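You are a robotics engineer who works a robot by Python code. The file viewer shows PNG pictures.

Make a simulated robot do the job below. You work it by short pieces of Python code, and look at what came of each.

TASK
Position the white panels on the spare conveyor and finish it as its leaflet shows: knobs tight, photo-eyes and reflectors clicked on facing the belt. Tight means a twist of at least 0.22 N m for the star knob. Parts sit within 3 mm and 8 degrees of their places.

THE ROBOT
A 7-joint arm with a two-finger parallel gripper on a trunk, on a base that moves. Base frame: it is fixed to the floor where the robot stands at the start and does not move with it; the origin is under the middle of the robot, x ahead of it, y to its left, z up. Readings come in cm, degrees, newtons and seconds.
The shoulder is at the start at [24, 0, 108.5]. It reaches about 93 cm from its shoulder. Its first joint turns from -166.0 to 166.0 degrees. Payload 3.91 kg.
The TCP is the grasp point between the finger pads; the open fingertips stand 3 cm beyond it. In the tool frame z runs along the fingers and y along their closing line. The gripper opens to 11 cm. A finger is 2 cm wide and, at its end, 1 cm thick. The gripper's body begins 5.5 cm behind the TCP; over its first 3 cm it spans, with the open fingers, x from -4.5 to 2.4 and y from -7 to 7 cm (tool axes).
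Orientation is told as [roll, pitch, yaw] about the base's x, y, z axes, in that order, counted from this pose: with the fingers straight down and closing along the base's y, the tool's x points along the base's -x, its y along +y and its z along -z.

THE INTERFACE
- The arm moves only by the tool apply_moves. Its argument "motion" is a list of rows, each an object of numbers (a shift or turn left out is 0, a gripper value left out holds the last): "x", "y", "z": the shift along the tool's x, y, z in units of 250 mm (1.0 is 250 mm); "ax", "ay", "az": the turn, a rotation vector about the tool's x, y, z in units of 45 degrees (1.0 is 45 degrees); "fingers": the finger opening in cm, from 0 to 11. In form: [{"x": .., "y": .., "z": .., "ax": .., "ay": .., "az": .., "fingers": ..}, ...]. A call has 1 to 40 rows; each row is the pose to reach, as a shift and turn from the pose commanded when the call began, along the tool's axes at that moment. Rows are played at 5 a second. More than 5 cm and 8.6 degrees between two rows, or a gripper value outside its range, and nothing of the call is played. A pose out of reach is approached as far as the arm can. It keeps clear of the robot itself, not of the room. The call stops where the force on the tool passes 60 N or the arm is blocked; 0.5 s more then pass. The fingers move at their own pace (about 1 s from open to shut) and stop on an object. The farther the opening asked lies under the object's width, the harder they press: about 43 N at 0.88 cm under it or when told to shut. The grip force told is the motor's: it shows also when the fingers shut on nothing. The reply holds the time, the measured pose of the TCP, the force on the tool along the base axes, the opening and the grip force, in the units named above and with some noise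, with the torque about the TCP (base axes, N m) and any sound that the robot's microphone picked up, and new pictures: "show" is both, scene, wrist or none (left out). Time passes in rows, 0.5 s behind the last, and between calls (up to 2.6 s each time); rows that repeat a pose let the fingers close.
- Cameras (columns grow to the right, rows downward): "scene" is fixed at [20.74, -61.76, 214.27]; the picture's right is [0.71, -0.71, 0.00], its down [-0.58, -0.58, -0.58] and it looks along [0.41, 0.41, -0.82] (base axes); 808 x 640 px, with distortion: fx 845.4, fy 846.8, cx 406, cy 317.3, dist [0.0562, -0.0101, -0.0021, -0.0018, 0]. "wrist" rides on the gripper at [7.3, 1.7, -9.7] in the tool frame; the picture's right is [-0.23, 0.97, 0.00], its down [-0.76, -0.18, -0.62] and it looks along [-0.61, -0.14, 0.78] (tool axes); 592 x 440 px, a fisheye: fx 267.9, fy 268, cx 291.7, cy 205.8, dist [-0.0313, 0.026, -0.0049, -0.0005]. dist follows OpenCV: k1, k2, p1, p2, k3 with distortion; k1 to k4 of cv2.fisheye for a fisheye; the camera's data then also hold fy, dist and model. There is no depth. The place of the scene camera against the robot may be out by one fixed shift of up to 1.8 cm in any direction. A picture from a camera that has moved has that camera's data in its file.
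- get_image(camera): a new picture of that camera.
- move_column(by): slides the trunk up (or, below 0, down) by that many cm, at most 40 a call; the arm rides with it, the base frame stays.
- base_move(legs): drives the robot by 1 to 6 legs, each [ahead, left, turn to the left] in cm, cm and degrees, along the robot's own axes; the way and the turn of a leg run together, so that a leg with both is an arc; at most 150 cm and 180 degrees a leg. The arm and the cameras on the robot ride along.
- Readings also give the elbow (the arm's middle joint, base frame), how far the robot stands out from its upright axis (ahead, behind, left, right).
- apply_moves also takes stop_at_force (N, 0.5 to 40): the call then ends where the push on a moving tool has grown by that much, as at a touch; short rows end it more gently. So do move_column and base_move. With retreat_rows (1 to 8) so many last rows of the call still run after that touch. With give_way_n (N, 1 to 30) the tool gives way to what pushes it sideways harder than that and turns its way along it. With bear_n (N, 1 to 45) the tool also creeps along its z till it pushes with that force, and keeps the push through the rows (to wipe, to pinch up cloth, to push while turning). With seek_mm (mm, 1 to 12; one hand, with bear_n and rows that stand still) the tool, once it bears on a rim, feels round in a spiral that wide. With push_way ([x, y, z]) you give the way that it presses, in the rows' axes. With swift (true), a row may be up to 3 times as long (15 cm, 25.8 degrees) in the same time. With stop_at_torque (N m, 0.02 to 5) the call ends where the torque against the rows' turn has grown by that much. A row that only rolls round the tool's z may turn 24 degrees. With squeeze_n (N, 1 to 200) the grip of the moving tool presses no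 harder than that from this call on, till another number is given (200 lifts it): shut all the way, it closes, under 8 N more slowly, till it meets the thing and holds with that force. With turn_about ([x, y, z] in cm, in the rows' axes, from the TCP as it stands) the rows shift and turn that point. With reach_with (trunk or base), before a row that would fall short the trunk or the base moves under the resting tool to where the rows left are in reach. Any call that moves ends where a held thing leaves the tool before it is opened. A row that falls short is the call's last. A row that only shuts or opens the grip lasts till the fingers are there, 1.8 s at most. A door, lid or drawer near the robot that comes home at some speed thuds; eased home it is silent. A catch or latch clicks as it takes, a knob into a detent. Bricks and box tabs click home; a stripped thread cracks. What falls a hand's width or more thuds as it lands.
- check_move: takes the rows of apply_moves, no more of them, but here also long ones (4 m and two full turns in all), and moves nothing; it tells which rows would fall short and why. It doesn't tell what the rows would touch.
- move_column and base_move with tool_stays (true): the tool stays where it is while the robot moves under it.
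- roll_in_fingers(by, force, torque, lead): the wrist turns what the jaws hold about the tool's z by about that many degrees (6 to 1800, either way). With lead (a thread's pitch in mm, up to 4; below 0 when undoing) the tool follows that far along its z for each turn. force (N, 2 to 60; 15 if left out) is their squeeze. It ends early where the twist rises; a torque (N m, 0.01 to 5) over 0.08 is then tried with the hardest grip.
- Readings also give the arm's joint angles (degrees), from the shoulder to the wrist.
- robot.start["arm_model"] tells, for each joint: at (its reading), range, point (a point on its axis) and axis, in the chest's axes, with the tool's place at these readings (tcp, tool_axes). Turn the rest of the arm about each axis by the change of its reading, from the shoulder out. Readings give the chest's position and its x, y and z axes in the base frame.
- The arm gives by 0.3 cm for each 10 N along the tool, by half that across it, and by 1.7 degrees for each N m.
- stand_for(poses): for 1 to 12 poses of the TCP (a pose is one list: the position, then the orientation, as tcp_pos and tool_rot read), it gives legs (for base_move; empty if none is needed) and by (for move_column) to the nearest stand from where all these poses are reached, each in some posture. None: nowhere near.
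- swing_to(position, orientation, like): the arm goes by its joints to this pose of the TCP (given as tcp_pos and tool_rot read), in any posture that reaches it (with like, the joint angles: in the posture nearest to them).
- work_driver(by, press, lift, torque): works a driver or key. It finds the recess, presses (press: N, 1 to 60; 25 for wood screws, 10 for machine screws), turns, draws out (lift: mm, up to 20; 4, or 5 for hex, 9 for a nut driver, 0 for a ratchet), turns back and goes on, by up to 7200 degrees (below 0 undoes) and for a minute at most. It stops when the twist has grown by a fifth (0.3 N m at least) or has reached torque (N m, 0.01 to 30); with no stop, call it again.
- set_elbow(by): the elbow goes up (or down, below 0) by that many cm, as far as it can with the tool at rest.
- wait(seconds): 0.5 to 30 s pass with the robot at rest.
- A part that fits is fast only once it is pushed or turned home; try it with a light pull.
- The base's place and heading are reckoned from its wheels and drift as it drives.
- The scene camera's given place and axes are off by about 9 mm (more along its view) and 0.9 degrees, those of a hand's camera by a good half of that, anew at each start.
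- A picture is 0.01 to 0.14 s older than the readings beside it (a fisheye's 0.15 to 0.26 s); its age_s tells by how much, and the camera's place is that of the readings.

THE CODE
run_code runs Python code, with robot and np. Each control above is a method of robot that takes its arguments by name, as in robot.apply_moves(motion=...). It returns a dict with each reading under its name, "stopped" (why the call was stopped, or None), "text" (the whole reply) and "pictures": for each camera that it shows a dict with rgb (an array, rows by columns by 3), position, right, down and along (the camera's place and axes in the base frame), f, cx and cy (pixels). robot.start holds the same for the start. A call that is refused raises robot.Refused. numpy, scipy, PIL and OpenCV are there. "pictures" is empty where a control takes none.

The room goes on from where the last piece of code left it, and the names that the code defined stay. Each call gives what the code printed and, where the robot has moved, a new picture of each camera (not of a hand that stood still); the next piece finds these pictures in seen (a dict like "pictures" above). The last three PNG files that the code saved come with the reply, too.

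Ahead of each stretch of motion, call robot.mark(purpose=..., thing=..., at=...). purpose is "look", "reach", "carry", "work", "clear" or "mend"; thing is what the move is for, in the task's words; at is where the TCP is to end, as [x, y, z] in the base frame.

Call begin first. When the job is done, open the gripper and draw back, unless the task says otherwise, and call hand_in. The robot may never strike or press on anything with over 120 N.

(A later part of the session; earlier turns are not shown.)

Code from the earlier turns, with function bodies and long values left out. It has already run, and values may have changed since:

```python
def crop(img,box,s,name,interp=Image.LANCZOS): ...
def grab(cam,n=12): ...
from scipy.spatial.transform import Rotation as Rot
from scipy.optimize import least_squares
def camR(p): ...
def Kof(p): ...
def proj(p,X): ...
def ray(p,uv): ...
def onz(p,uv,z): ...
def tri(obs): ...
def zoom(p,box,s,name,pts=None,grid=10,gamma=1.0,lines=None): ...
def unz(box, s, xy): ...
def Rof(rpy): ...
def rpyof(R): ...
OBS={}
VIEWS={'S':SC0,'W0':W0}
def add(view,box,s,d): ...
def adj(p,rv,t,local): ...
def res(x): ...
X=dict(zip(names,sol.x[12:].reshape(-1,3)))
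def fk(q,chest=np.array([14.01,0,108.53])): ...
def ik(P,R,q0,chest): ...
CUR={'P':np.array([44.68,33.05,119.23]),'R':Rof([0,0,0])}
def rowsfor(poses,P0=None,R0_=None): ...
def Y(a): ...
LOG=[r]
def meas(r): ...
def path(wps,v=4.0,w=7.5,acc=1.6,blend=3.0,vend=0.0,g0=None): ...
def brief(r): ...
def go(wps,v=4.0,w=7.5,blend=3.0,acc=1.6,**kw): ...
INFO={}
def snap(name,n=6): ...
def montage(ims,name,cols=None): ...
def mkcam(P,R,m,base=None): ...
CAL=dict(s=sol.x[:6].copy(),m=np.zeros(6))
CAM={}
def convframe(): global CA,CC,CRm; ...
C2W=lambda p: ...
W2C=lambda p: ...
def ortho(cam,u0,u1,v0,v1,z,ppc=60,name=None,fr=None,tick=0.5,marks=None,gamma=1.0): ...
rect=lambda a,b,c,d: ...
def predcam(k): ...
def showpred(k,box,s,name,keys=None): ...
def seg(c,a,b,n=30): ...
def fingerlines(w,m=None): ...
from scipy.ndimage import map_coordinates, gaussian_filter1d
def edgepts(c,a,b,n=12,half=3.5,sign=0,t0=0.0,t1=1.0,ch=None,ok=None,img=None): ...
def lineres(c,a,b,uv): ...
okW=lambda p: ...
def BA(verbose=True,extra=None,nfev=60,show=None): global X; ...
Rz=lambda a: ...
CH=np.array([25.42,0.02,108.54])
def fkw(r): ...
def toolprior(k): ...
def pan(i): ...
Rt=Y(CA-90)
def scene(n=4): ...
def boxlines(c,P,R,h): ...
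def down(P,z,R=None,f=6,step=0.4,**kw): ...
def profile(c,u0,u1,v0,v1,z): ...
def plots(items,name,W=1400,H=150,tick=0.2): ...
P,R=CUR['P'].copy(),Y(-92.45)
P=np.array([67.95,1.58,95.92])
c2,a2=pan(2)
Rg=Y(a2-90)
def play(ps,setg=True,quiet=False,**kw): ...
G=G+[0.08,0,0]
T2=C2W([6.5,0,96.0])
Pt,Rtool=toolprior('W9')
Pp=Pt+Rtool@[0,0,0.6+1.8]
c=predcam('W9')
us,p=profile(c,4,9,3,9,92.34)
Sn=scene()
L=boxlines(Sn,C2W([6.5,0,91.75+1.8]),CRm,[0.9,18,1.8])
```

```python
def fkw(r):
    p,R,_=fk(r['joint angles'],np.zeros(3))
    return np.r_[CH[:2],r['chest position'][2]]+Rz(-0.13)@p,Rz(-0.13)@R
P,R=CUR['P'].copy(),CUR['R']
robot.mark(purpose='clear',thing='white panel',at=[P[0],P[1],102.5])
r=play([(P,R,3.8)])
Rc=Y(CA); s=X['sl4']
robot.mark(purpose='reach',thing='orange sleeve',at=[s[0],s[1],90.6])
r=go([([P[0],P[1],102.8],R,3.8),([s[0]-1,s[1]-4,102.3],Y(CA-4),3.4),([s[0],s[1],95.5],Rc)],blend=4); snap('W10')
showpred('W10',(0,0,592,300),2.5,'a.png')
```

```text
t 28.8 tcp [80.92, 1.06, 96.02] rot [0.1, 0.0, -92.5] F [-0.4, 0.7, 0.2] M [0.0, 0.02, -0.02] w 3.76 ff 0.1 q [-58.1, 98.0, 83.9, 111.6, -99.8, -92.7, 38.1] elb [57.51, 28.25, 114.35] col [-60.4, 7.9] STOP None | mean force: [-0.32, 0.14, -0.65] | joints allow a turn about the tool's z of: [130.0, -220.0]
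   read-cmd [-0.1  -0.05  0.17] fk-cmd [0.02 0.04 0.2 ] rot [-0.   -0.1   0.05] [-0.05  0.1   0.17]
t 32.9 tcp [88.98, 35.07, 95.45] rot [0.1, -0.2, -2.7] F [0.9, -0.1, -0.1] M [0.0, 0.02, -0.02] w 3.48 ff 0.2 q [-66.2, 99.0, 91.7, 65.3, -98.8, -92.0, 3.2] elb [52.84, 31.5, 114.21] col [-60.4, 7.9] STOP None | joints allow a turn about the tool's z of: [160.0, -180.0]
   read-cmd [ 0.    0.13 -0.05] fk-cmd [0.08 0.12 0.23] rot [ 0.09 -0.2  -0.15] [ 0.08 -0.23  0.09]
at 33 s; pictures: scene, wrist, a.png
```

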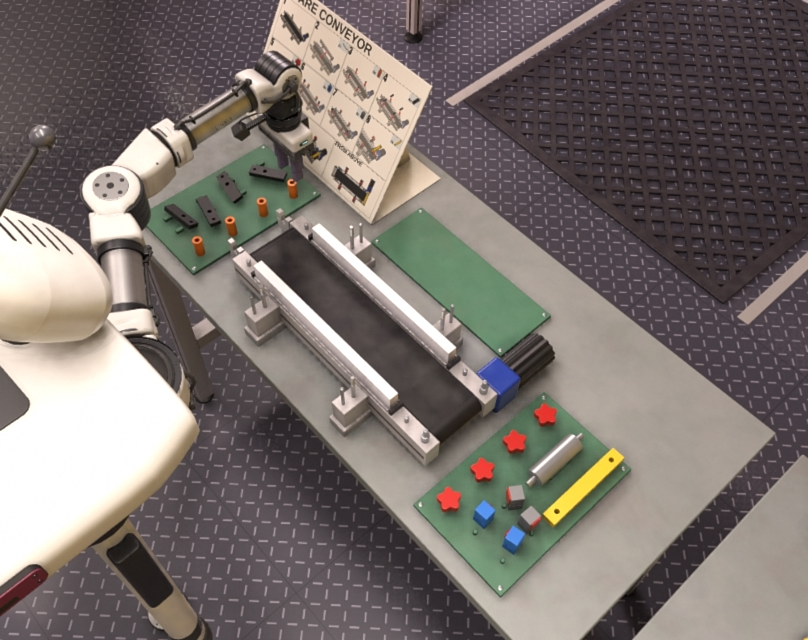

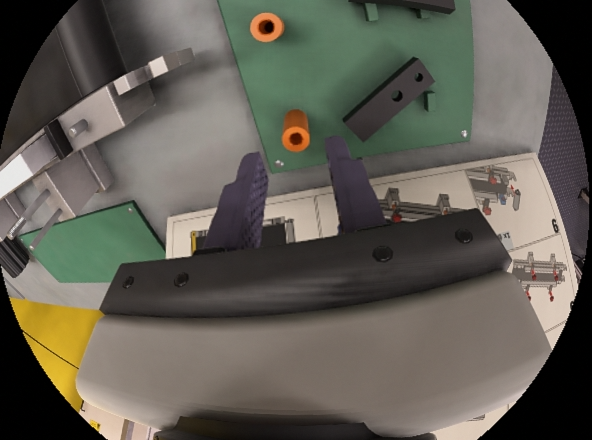

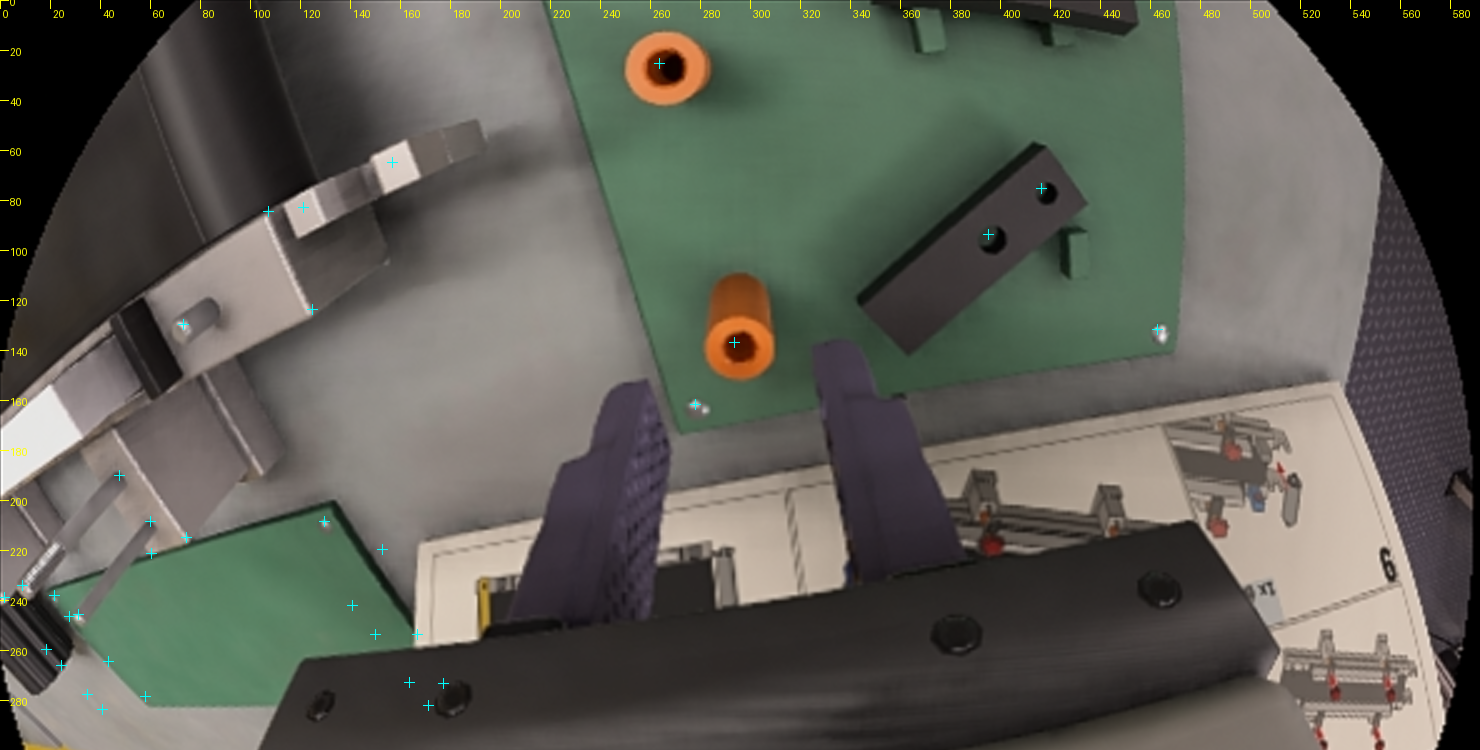

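```python
def circfit(c,C,r,ch=(1/3,1/3,1/3),sign=0,search=0.25,ang=(0,360),n=36,it=3,Rm=np.eye(3),fixr=False):
    g=np.asarray(c['rgb'],float)@np.array(ch,float); C=np.array(C,float).copy()
    for k in range(it):
        th=np.radians(np.linspace(*ang,n,endpoint=False)); s=np.arange(-search-0.1,search+0.1,0.005); pts=[]
        for t in th:
            d=Rm@np.array([np.cos(t),np.sin(t),0]); uv=proj(c,C+(r+s)[:,None]*d)
            pr=map_coordinates(g,uv[:,::-1].T,order=3,prefilter=False,mode='nearest'); gr=np.gradient(gaussian_filter1d(pr,3)); gr=np.abs(gr) if sign==0 else gr*sign
            i=np.argmax(np.where(np.abs(s)<=search,gr,-1e9)); pts.append((r+s[i])*np.array([np.cos(t),np.sin(t)]))
        pts=np.array(pts); f=lambda x:np.linalg.norm(pts-x[:2],axis=1)-(r if fixr else x[2])
        o=least_squares(f,[0,0,r],loss='cauchy',f_scale=0.02); C=C+Rm@np.r_[o.x[:2],0]; r=r if fixr else o.x[2]; search=max(0.1,search*0.6)
    return C,r,np.median(np.abs(o.fun))
OR=(1,0,-1)
c=predcam('W10')
for k in('sl3','sl4'):
    print(k,X[k],circfit(c,X[k],0.45,OR,1),circfit(c,X[k],0.95,OR,-1))
    OBS[('W10',k)]=proj(c,circfit(c,X[k],0.45,OR,1)[0])[0]
for k,rr in(('c4b',0.45),('c4s',0.35)):
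    o=circfit(c,X[k],rr,sign=1); print(k,X[k],o); OBS[('W10',k)]=proj(c,o[0])[0]
for v in('W0','W1','W2','S'):
    for k in('sl1','sl2','sl3','sl4'):
        if (v,k) in OBS: o=circfit(CAM[v],X[k],0.45,OR,1); print(v,k,o,proj(CAM[v],o[0])[0]-OBS[(v,k)])
zoom(c,(0,40,200,260),5,'a.png',pts=proj(c,list(X.values())))
zoom(c,(240,0,480,180),5,'b.png',pts=[OBS[('W10',k)] for k in('sl3','sl4','c4b','c4s')],gamma=0.7)
```

```text
sl3 [81.49 35.29 89.44] (array([81.65, 35.37, 89.44]), np.float64(0.4089296917638071), np.float64(0.005721242616894412)) (array([81.65, 35.38, 89.44]), np.float64(0.9113104427266465), np.float64(0.006061434763586171))
sl4 [88.98 34.94 89.44] (array([89.15, 35.04, 89.44]), np.float64(0.4006680564649402), np.float64(0.00954119240972362)) (array([89.17, 35.02, 89.44]), np.float64(0.9129907405079195), np.float64(0.005372358745848016))
c4b [88.17 42.68 87.43] (array([88.34, 42.78, 87.43]), np.float64(0.4399218746055188), np.float64(0.009359895106565513))
c4s [87.01 44.54 87.43] (array([87.18, 44.66, 87.43]), np.float64(0.3381847139858925), np.float64(0.004597122945374149))
W0 sl1 (array([66.53, 35.92, 89.44]), np.float64(0.25549905629523245), np.float64(0.00957674824502018)) [-0.02 -0.  ]
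W0 sl2 (array([74.06, 35.61, 89.44]), np.float64(0.19929747893246275), np.float64(0.0057807605447487975)) [-0.    0.14]
W1 sl1 (array([66.54, 35.9 , 89.44]), np.float64(0.29618111561873656), np.float64(0.010008231964488079)) [-0.2   0.01]
W1 sl2 (array([74.02, 35.58, 89.44]), np.float64(0.26172670017546035), np.float64(0.00975581549224716)) [-0.    0.04]
W1 sl3 (array([81.48, 35.24, 89.44]), np.float64(0.21512429103574074), np.float64(0.011653390790887258)) [-0.22  0.14]
W1 sl4 (array([88.91, 34.9 , 89.44]), np.float64(0.21712651336105923), np.float64(0.006242547873048787)) [-0.17 -0.32]
W2 sl2 (array([74.03, 35.61, 89.44]), np.float64(0.3909826354370291), np.float64(0.005611239726529049)) [-0.15  0.  ]
W2 sl3 (array([81.49, 35.28, 89.44]), np.float64(0.3729560452454258), np.float64(0.005953435694689979)) [-0.11 -0.01]
W2 sl4 (array([88.92, 34.93, 89.44]), np.float64(0.306100495049041), np.float64(0.0100331965358271)) [-0.26 -0.14]
S sl1 (array([66.53, 35.97, 89.44]), np.float64(0.24062675107934622), np.float64(0.01252792487149551)) [-0.09  0.12]
S sl2 (array([73.98, 35.58, 89.44]), np.float64(0.2201074381539773), np.float64(0.009218520806992161)) [-0.2   0.26]
S sl3 (array([81.4 , 35.25, 89.44]), np.float64(0.22421947372929044), np.float64(0.00284947196171928)) [-0.35  0.33]
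S sl4 (array([88.95, 34.93, 89.44]), np.float64(0.20683323141769747), np.float64(0.0037000454390351406)) [-0.18  0.02]
at 33 s; pictures: a.png, b.png
```

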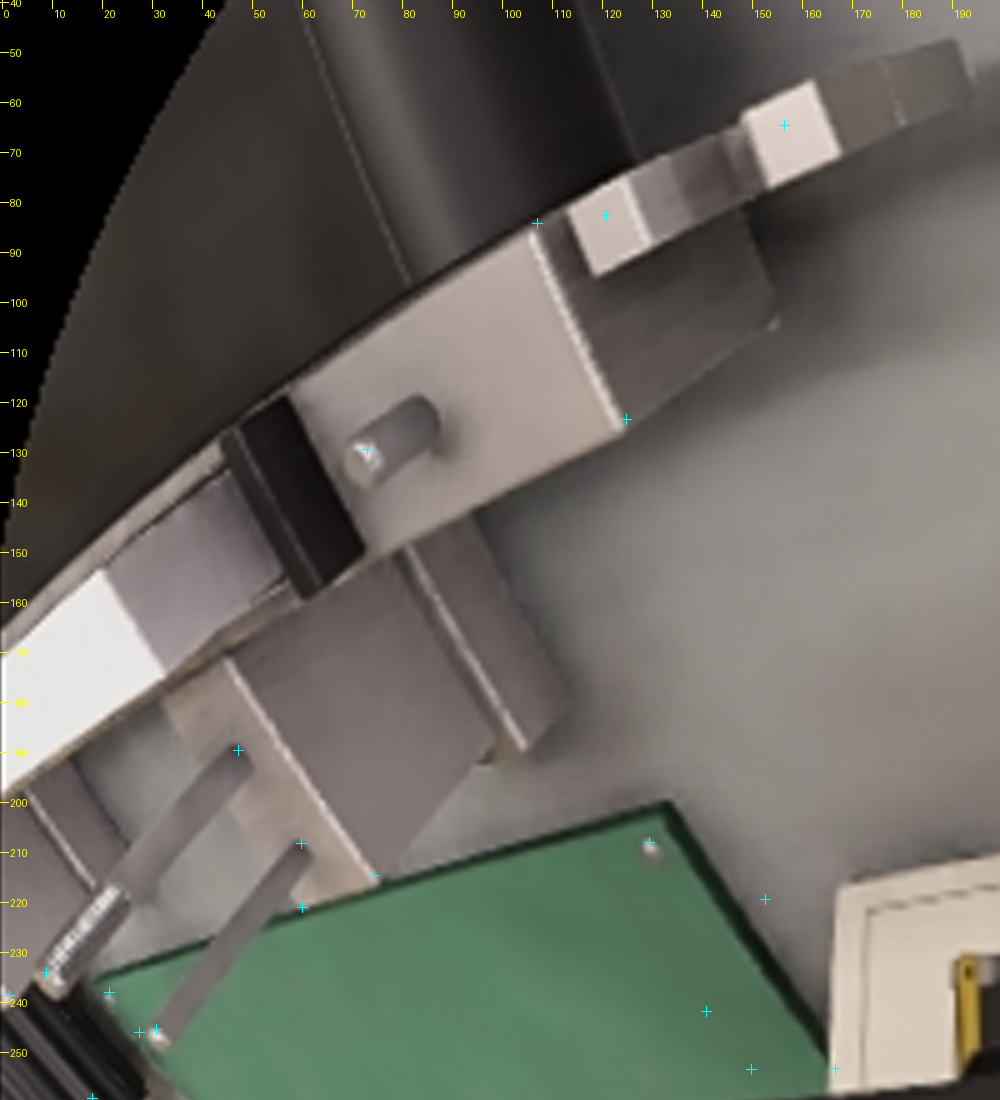

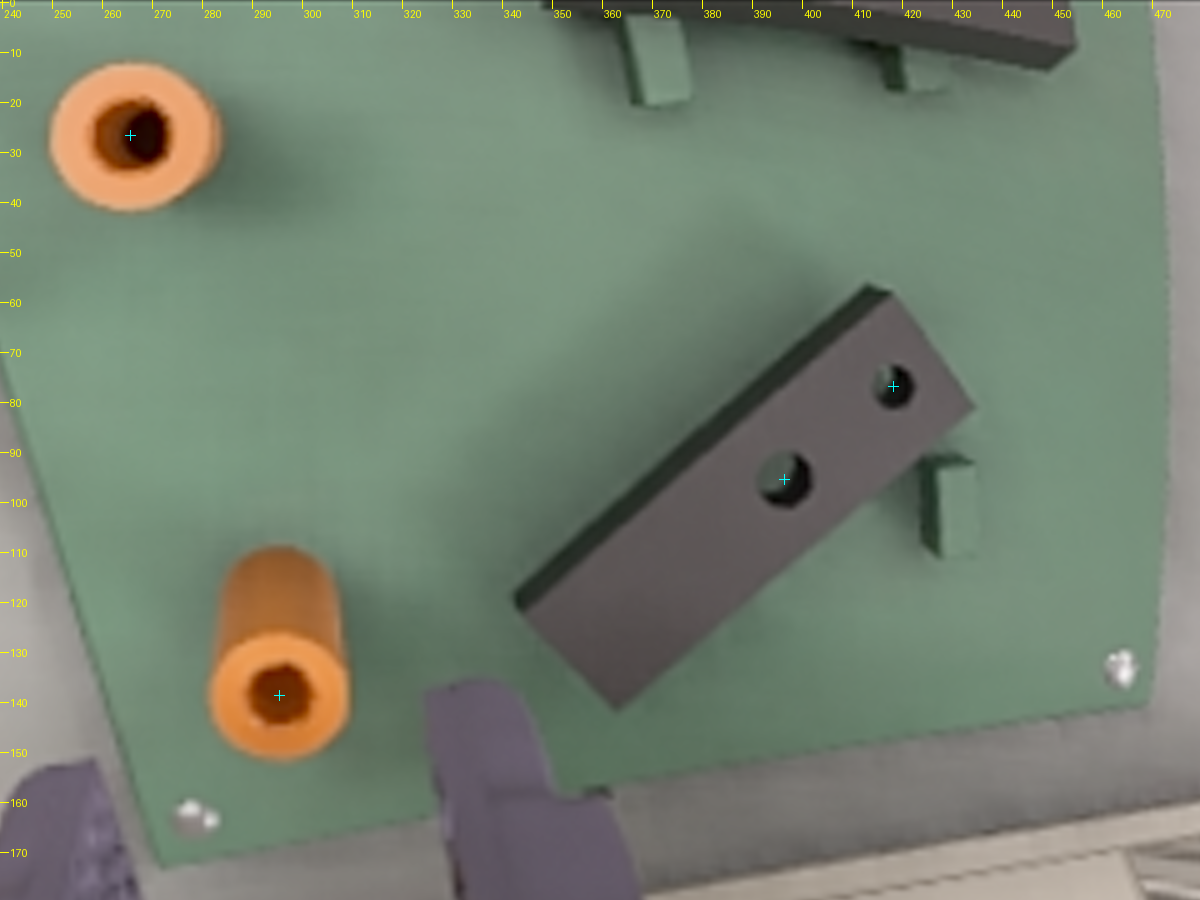

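```python
add('W10',(0,40,200,260),5,dict(railFLi=(533,230),railFLo=(625,428),forkFo=(790,134),forkFi=(611,227),pegFL=(362,461),blkFL_ol=(380,884),blkFL_or=(300,907),mP1=(652,853),pinFL=(158,1040),studFL=(50,982)))
add('W10',(240,0,480,180),5,dict(mL4=(195,818),mL3=(1122,668)))
OBS.pop(('W3','blkFL_or'),None)
for v in('W0','W1','W2','S'):
    for k in('sl1','sl2','sl3','sl4'):
        if (v,k) in OBS and (v,k)!=('W1','sl4'): OBS[(v,k)]=(OBS[(v,k)]+proj(CAM[v],circfit(CAM[v],X[k],0.45,OR,1)[0])[0])/2
BA(show=('sl','stud','pin','c','mL','blk'))
```

```text
cost 86.35182731503511 scene [-0.74  0.85 -0.7   0.53  1.01  0.01] mount [ 0.05 -0.62 -0.2  -0.36 -0.12 -0.36] sd [0.08 0.08 0.07 0.03 0.02 0.09] finger [0.97 3.02 0.06] fres 1.1969415116160411
W0 [-0.07 -0.28  0.04  0.27  0.06 -0.07] tool-cmd [ 0.28  0.04 -0.07] [-0.07 -0.28  0.04]
W1 [ 0.01  0.    0.03 -0.   -0.01  0.06] tool-cmd [ 0.04 -0.02  0.08] [ 0.   -0.    0.03]
W10 [-0.01  0.01 -0.01 -0.06 -0.04 -0.09] tool-cmd [-0.04  0.04 -0.03] [ 0.09 -0.17 -0.05]
W2 [-0.02  0.01 -0.03  0.01  0.03 -0.02] tool-cmd [ 0.02  0.16 -0.06] [ 0.15 -0.13 -0.11]
W3 [ 0.03  0.    0.01  0.05  0.02 -0.01] tool-cmd [0.18 0.   0.06] [0.09 0.25 0.07]
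W4 [ 0.02 -0.01 -0.04 -0.01 -0.01  0.05] tool-cmd [-0.02  0.03  0.01] [-0.32 -0.02 -0.06]
  big W4 blkFL_or [-1.32  0.09]
conv [74.53  1.45  0.  ] -2.5750354932590707
blkFL_ol [88.46 14.37 91.84] | blkFL_or [88.38 11.26 91.84] | blkFR_or [ 87.13 -12.67  91.85] | blkNL_ol [61.88 15.54 91.85] | blkNL_or [61.76 12.51 91.85] | blkNR_ol [60.77 -8.4  91.85] | blkNR_or [ 60.65 -11.33  91.85] | c1b [69.32 44.6  87.09] | c1s [69.5  42.41 87.05] | c2b [73.47 41.7  87.53] | c2s [72.87 39.62 87.51] | c3b [80.58 45.28 87.33] | c3s [81.07 47.45 87.43] | c4b [88.23 42.71 87.47] | c4s [87.08 44.59 87.46] | mL1 [63.38 33.87 85.67] | mL2 [64.16 51.04 85.67] | mL3 [93.31 49.76 85.68] | mL4 [92.53 32.58 85.68] | pinFL [87.24 12.87 96.8 ] | pinFLb [87.24 12.86 91.86] | pinFR [ 86.15 -11.07  96.79] | pinFRb [ 86.15 -11.07  91.86] | pinNL [62.91 13.97 96.78] | pinNLb [62.91 13.97 91.86] | pinNR [61.81 -9.96 96.79] | pinNRb [61.81 -9.97 91.87] | sl1 [66.59 35.97 89.44] | sl2 [74.09 35.64 89.44] | sl3 [81.57 35.34 89.43] | sl4 [89.05 35.   89.44] | studFL [85.05 12.97 97.72] | studFLb [85.04 12.97 91.86] | studFR [ 83.97 -10.99  97.72] | studFRb [ 83.97 -10.99  91.86] | studNL [65.09 13.87 97.72] | studNLb [65.1  13.87 91.85] | studNR [ 64.   -10.08  97.72] | studNRb [ 63.99 -10.09  91.86]
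at 33 s; pictures: none, as the robot has not moved
```

```python
print('clamp4 corners',onz(CAM['W10'],unz((240,0,480,180),5,[(520,612),(618,713),(976,407),(892,292)]),87.46))
Rc=Y(CA)
G=np.r_[X['sl4'][:2]+[0.04,-0.04],90.55]
r=go([(G,Rc)],v=2.5)
r=play([(G,Rc,0.6)]); snap('W11')
T=X['studFL'].copy()
robot.mark(purpose='carry',thing='orange sleeve',at=[round(T[0],1),round(T[1],1),96.7])
r=go([([G[0],G[1],103.6],Rc),([T[0],T[1]+1.5,104.4],Rc),([T[0],T[1],103.4],Rc)],blend=5); snap('W12')
showpred('W12',(150,20,450,260),4,'a.png')
zoom(VIEWS['W11'],(150,20,450,260),4,'b.png')
```

```text
clamp4 corners [[89.49 38.48 87.46]
 [91.44 39.66 87.46]
 [87.55 45.93 87.46]
 [85.68 44.75 87.46]]
t 34.0 tcp [89.08, 34.9, 90.53] rot [0.1, -0.2, -2.6] F [0.0, -1.1, 0.5] M [-0.02, -0.03, 0.02] w 3.48 ff 0.1 q [-66.3, 94.6, 93.1, 66.4, -95.4, -88.9, 2.6] elb [53.01, 31.35, 111.17] col [-60.4, 7.9] STOP None | joints allow a turn about the tool's z of: [170.0, -170.0]
   read-cmd [-0.01 -0.06 -0.02] fk-cmd [ 0.1  -0.06  0.14] rot [ 0.09 -0.2  -0.02] [ 0.05 -0.12 -0.07]
t 34.8 tcp [89.07, 34.93, 90.53] rot [0.2, -0.1, -2.6] F [-0.1, 2.1, 1.5] M [0.05, 0.01, 0.02] w 1.68 ff 43.1 q [-66.4, 94.6, 93.1, 66.4, -95.3, -88.9, 2.5] elb [53.01, 31.35, 111.17] col [-60.4, 7.9] STOP None | mean force: [-0.1, 0.27, -0.33] | joints allow a turn about the tool's z of: [170.0, -170.0]
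   read-cmd [-0.02 -0.03 -0.02] fk-cmd [0.03 0.07 0.14] rot [ 0.2  -0.11 -0.02] [ 0.15 -0.12  0.12]
t 37.7 tcp [85.04, 13.0, 103.52] rot [-0.1, 0.2, -2.7] F [-0.1, -0.4, -0.6] M [-0.02, 0.04, 0.01] w 1.68 ff 43.3 q [-65.0, 107.6, 83.4, 95.6, -108.4, -94.6, -29.9] elb [53.1, 29.56, 119.94] col [-60.4, 7.9] STOP None | joints allow a turn about the tool's z of: [200.0, -150.0]
   read-cmd [-0.01  0.03  0.12] fk-cmd [0.01 0.05 0.1 ] rot [-0.09  0.2  -0.12] [-0.14  0.12 -0.02]
at 38 s; pictures: scene, wrist, a.png, b.png
```

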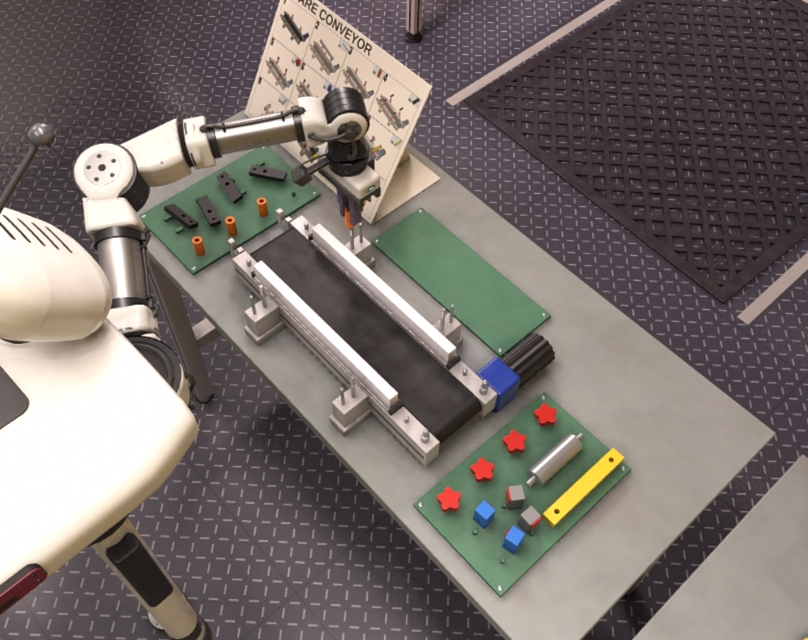

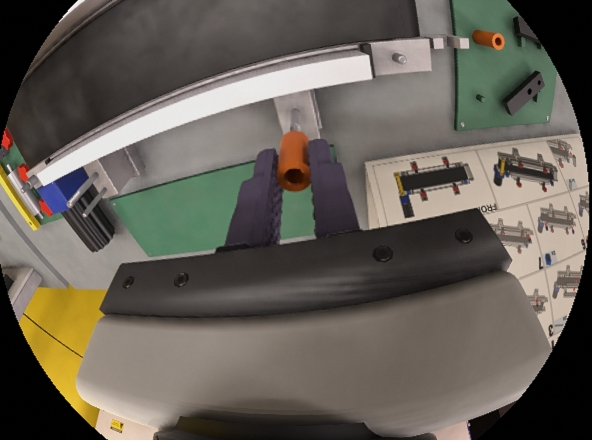

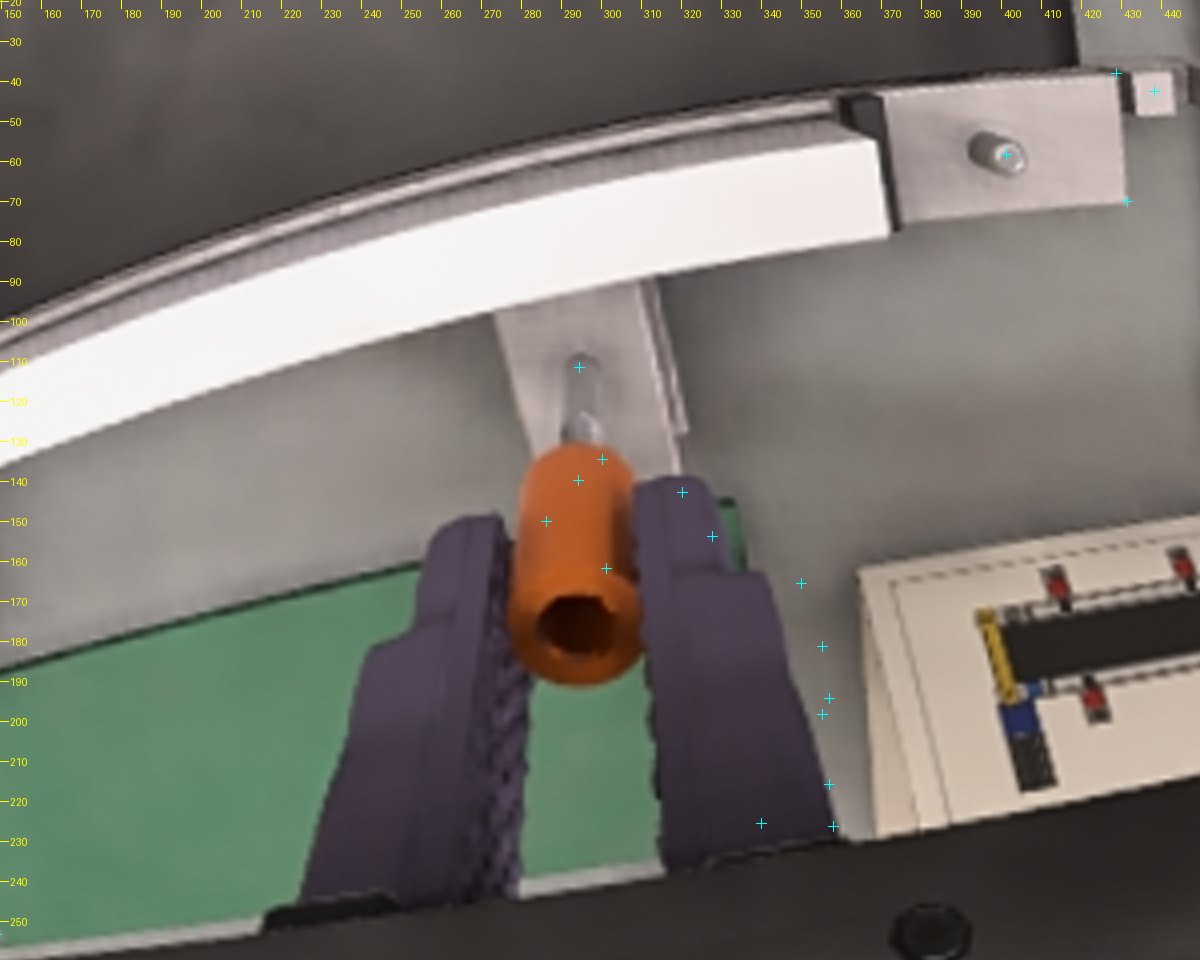

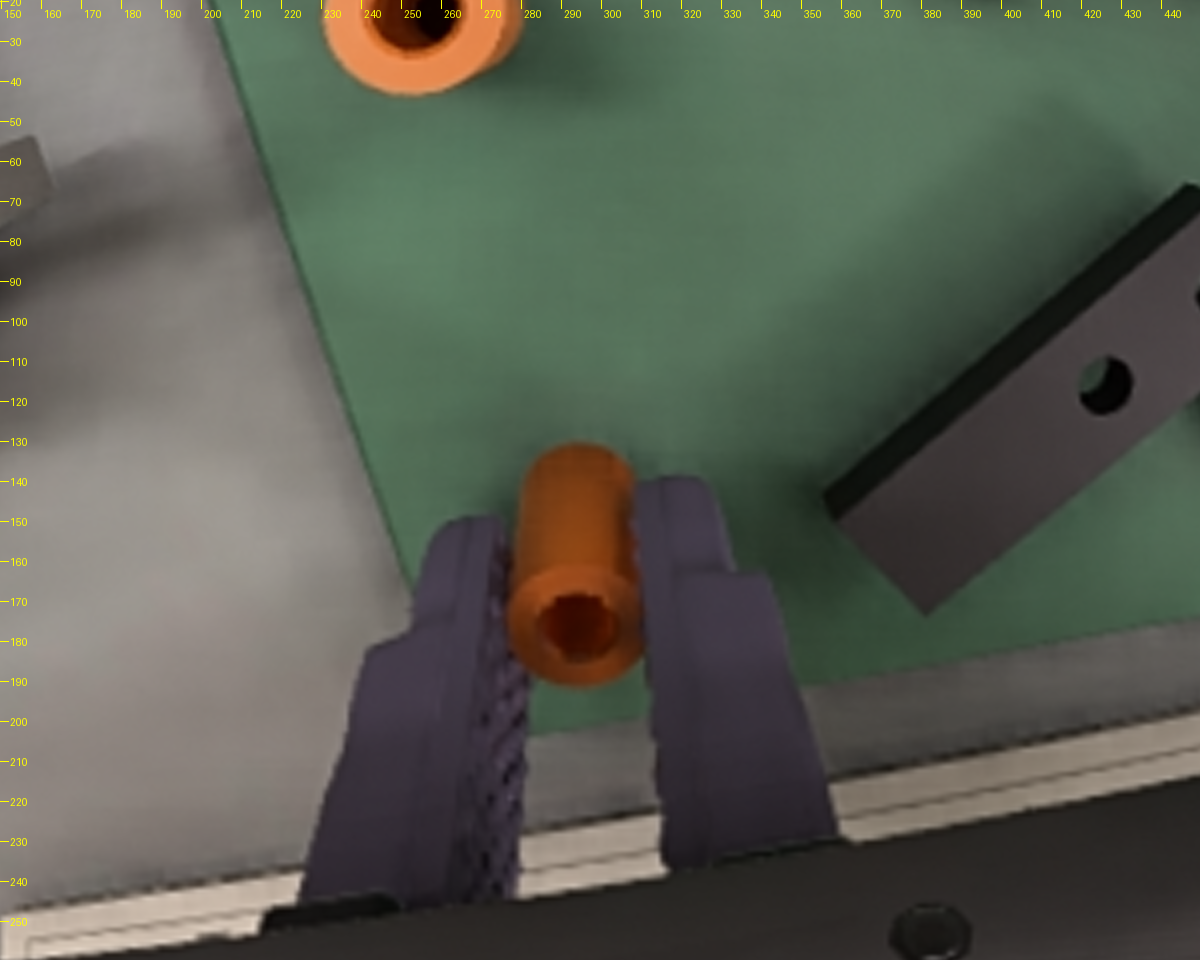

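```python
def toolcam(k): return mkcam(np.zeros(3),np.eye(3),CAL['m'],VIEWS[k])
ct=toolcam('W12')
print('top bore',circfit(ct,[0,0,1.1],0.42,OR,1),'rim',circfit(ct,[0,0,1.1],0.9,OR,-1,ang=(120,240),fixr=True))
for zb in (4.7,4.8,4.9): print(zb,'bottom',circfit(ct,[0,0,zb],0.9,OR,-1,ang=(-70,70),fixr=True))
c=predcam('W12')
zoom(c,(265,80,335,150),12,'a.png',pts=proj(c,list(X.values())))
zoom(c,(345,25,485,100),10,'b.png',pts=proj(c,list(X.values())))
zoom(c,(10,130,160,230),9,'c.png',pts=proj(c,list(X.values())))
```

```text
top bore (array([ 0.08, -0.06,  1.1 ]), np.float64(0.4766868904196789), np.float64(0.014816852562009236)) rim (array([ 0.1 , -0.02,  1.1 ]), 0.9, np.float64(0.00482600462821664))
4.7 bottom (array([0.15, 0.02, 4.7 ]), 0.9, np.float64(0.004703594559045676))
4.8 bottom (array([0.11, 0.01, 4.8 ]), 0.9, np.float64(0.004862335374407112))
4.9 bottom (array([ 0.07, -0.  ,  4.9 ]), 0.9, np.float64(0.005013432052640432))
at 38 s; pictures: a.png, b.png, c.png
```

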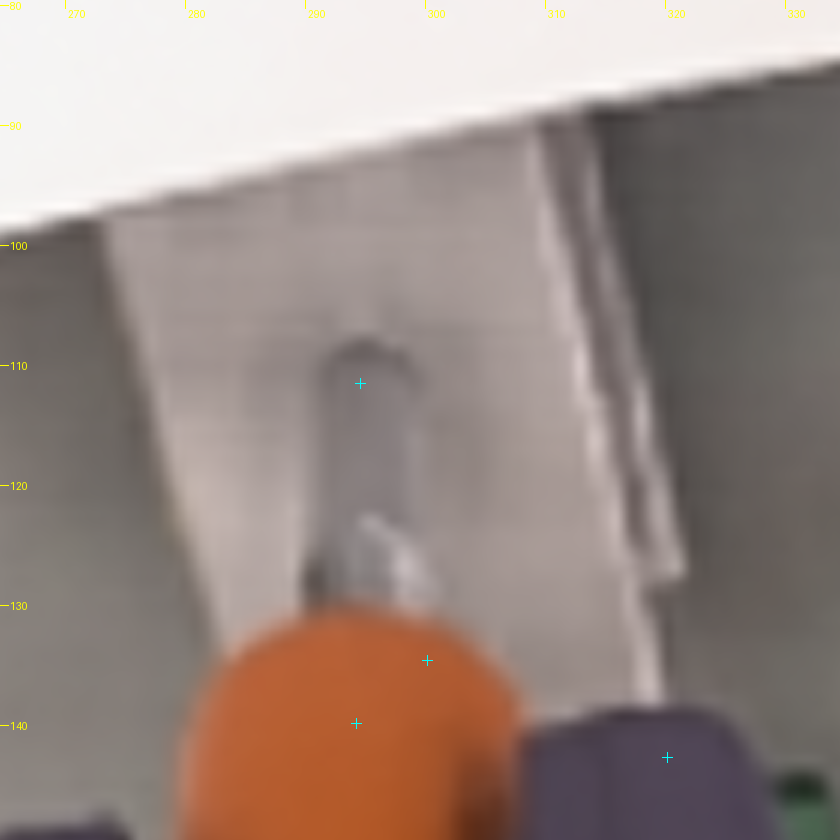

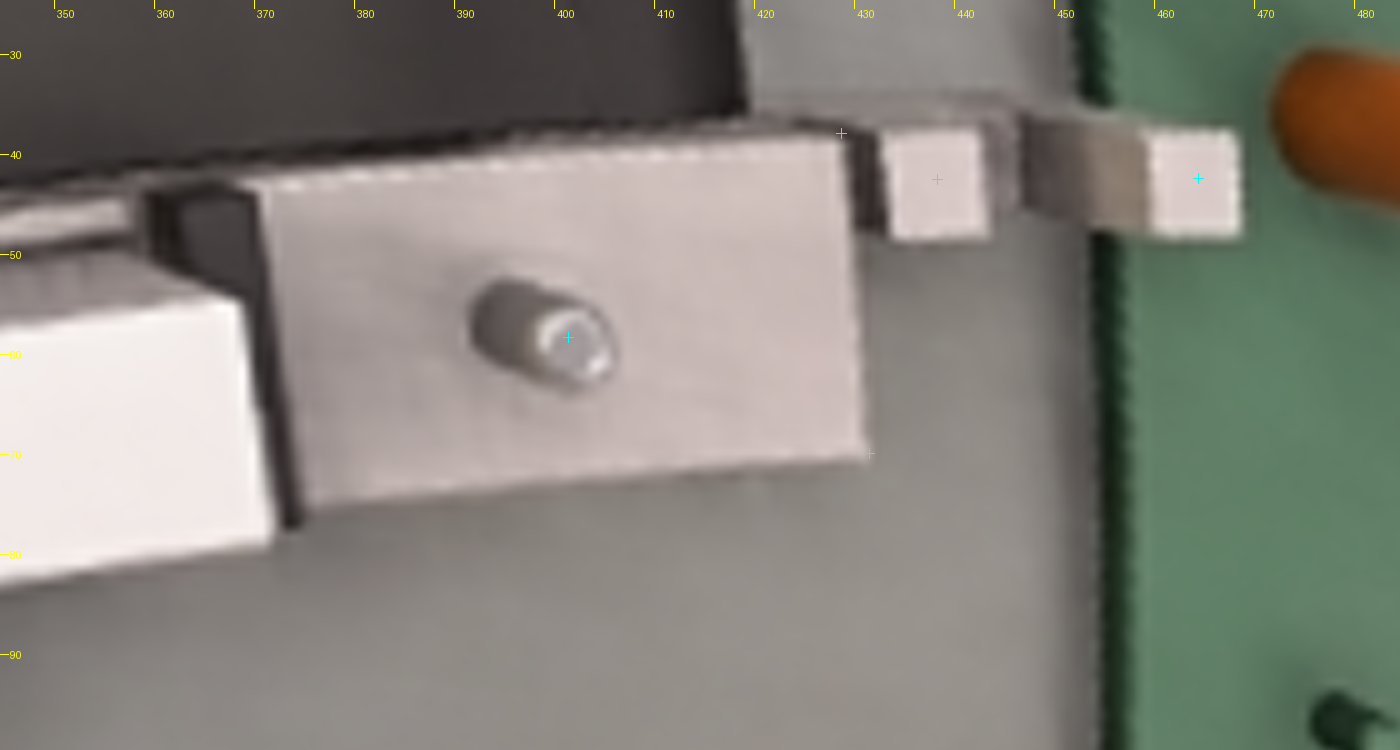

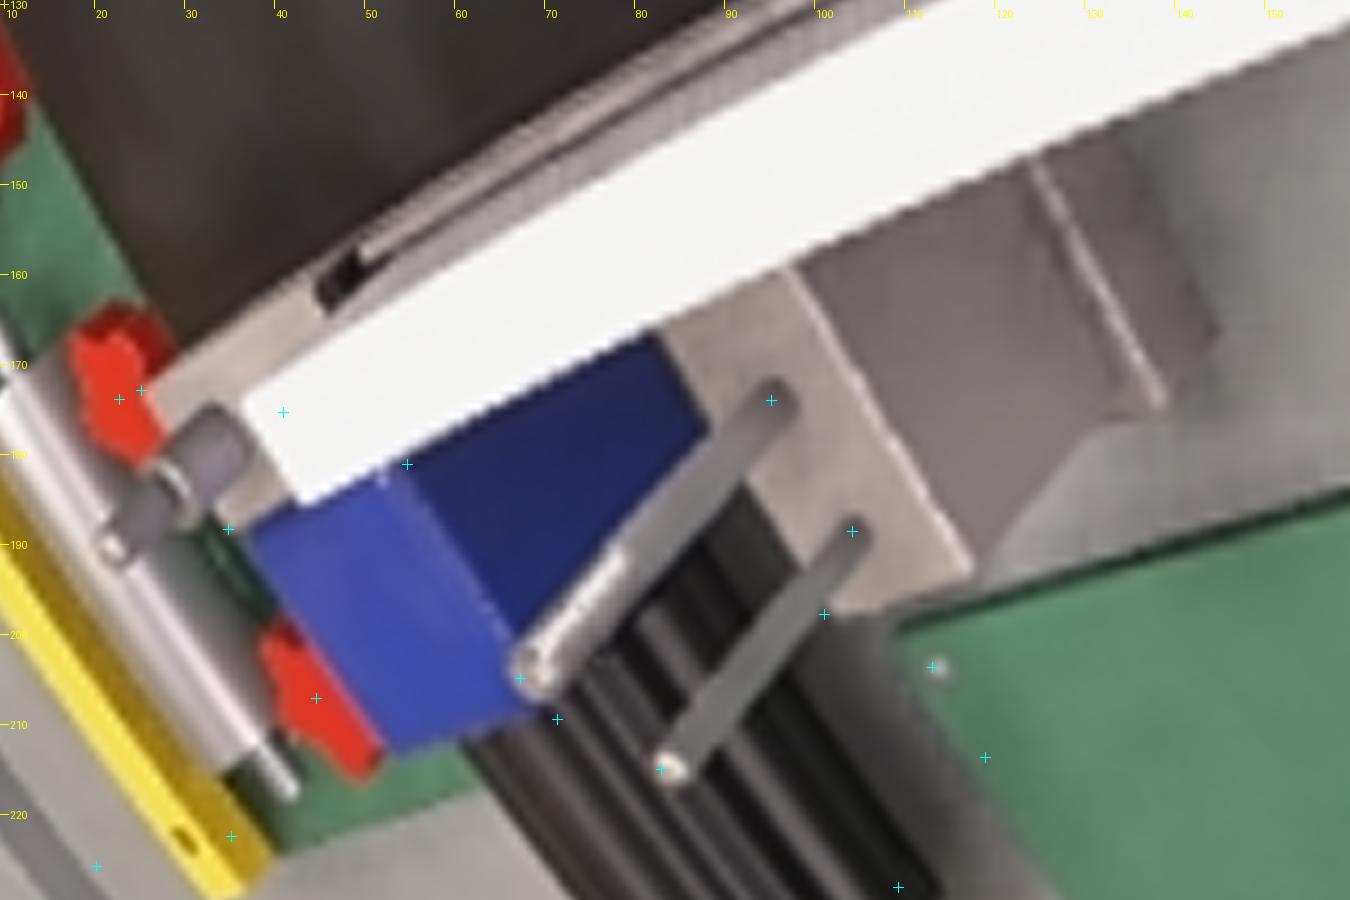

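```python
add('W12',(345,25,485,100),10,dict(railFLi=(843,135),railFLo=(870,461),forkFi=(936,185),forkFo=(1194,184),pegFL=(573,344)))
add('W12',(265,80,335,150),12,dict(studFLb=(368,388)))
add('W12',(10,130,160,230),9,dict(studFR=(531,675),pinFR=(668,771),studFRb=(772,403),pinFRb=(853,532),blkFR_or=(835,615),mP2=(935,668),postF=(112,550)))
r=down([85.14,13.0],96.55,f=5,step=0.5)
snap('W13'); zoom(VIEWS['W13'],(200,80,400,240),6,'a.png')
```

```text
t 40.4 tcp [85.03, 13.01, 98.9] rot [-0.1, 0.1, -2.7] F [1.0, 0.1, -0.7] M [-0.01, -0.04, -0.03] w 1.68 ff 43.3 q [-65.2, 104.1, 86.8, 98.1, -104.5, -91.0, -31.0] elb [53.32, 30.19, 118.02] col [-60.4, 7.8] STOP stopped in row 11: the force on the tool changed by as much as was asked; the commanded pose now lies on the row's line, as far along as the tool got | joints allow a turn about the tool's z of: [200.0, -150.0] | stopped in row 11: the force on the tool changed by as much as was asked; the commanded pose now lies on the row's line, as far along as the tool got
   read-cmd [-0.11  0.01 -0.01] fk-cmd [0.05 0.04 0.01] rot [-0.1   0.1  -0.12] [-0.14 -0.05  0.02]
at 40 s; pictures: scene, wrist, a.png
```

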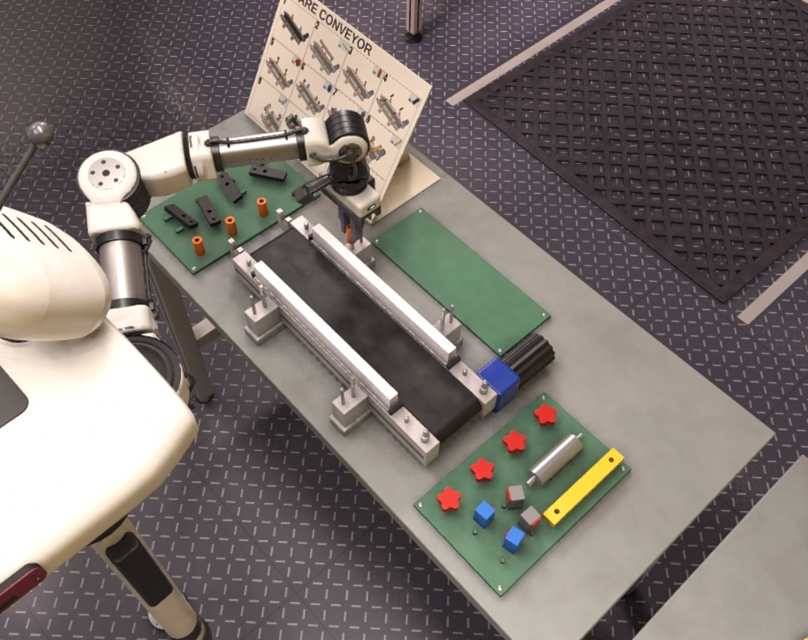

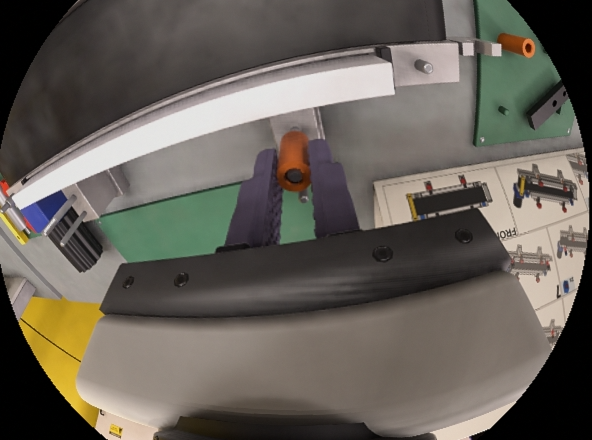

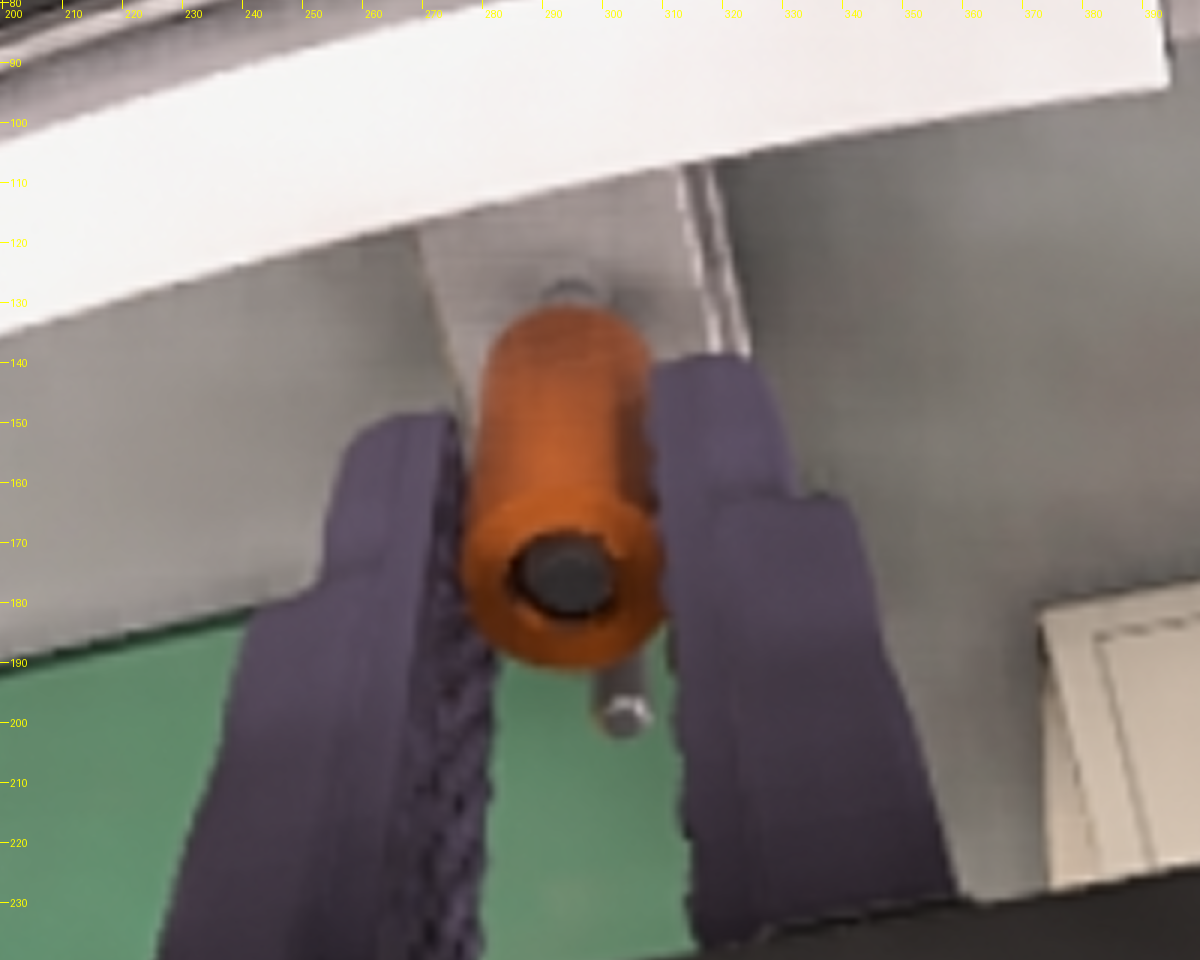

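```python
r=down([85.14,13.04],96.55,f=10,step=0.4)
snap('W14'); zoom(VIEWS['W14'],(200,80,400,240),6,'a.png')
```

```text
t 41.9 tcp [85.07, 13.07, 96.65] rot [-0.1, 0.1, -2.5] F [1.3, 0.9, 2.1] M [0.0, -0.02, 0.02] w 1.68 ff 43.1 q [-65.2, 102.2, 88.3, 98.9, -102.4, -89.7, -31.5] elb [53.55, 30.27, 116.8] col [-60.4, 7.8] STOP None | joints allow a turn about the tool's z of: [200.0, -150.0]
   read-cmd [-0.07  0.03  0.1 ] fk-cmd [0.08 0.05 0.16] rot [-0.1   0.1   0.08] [-0.12 -0.02  0.1 ]
at 42 s; pictures: scene, wrist, a.png
```

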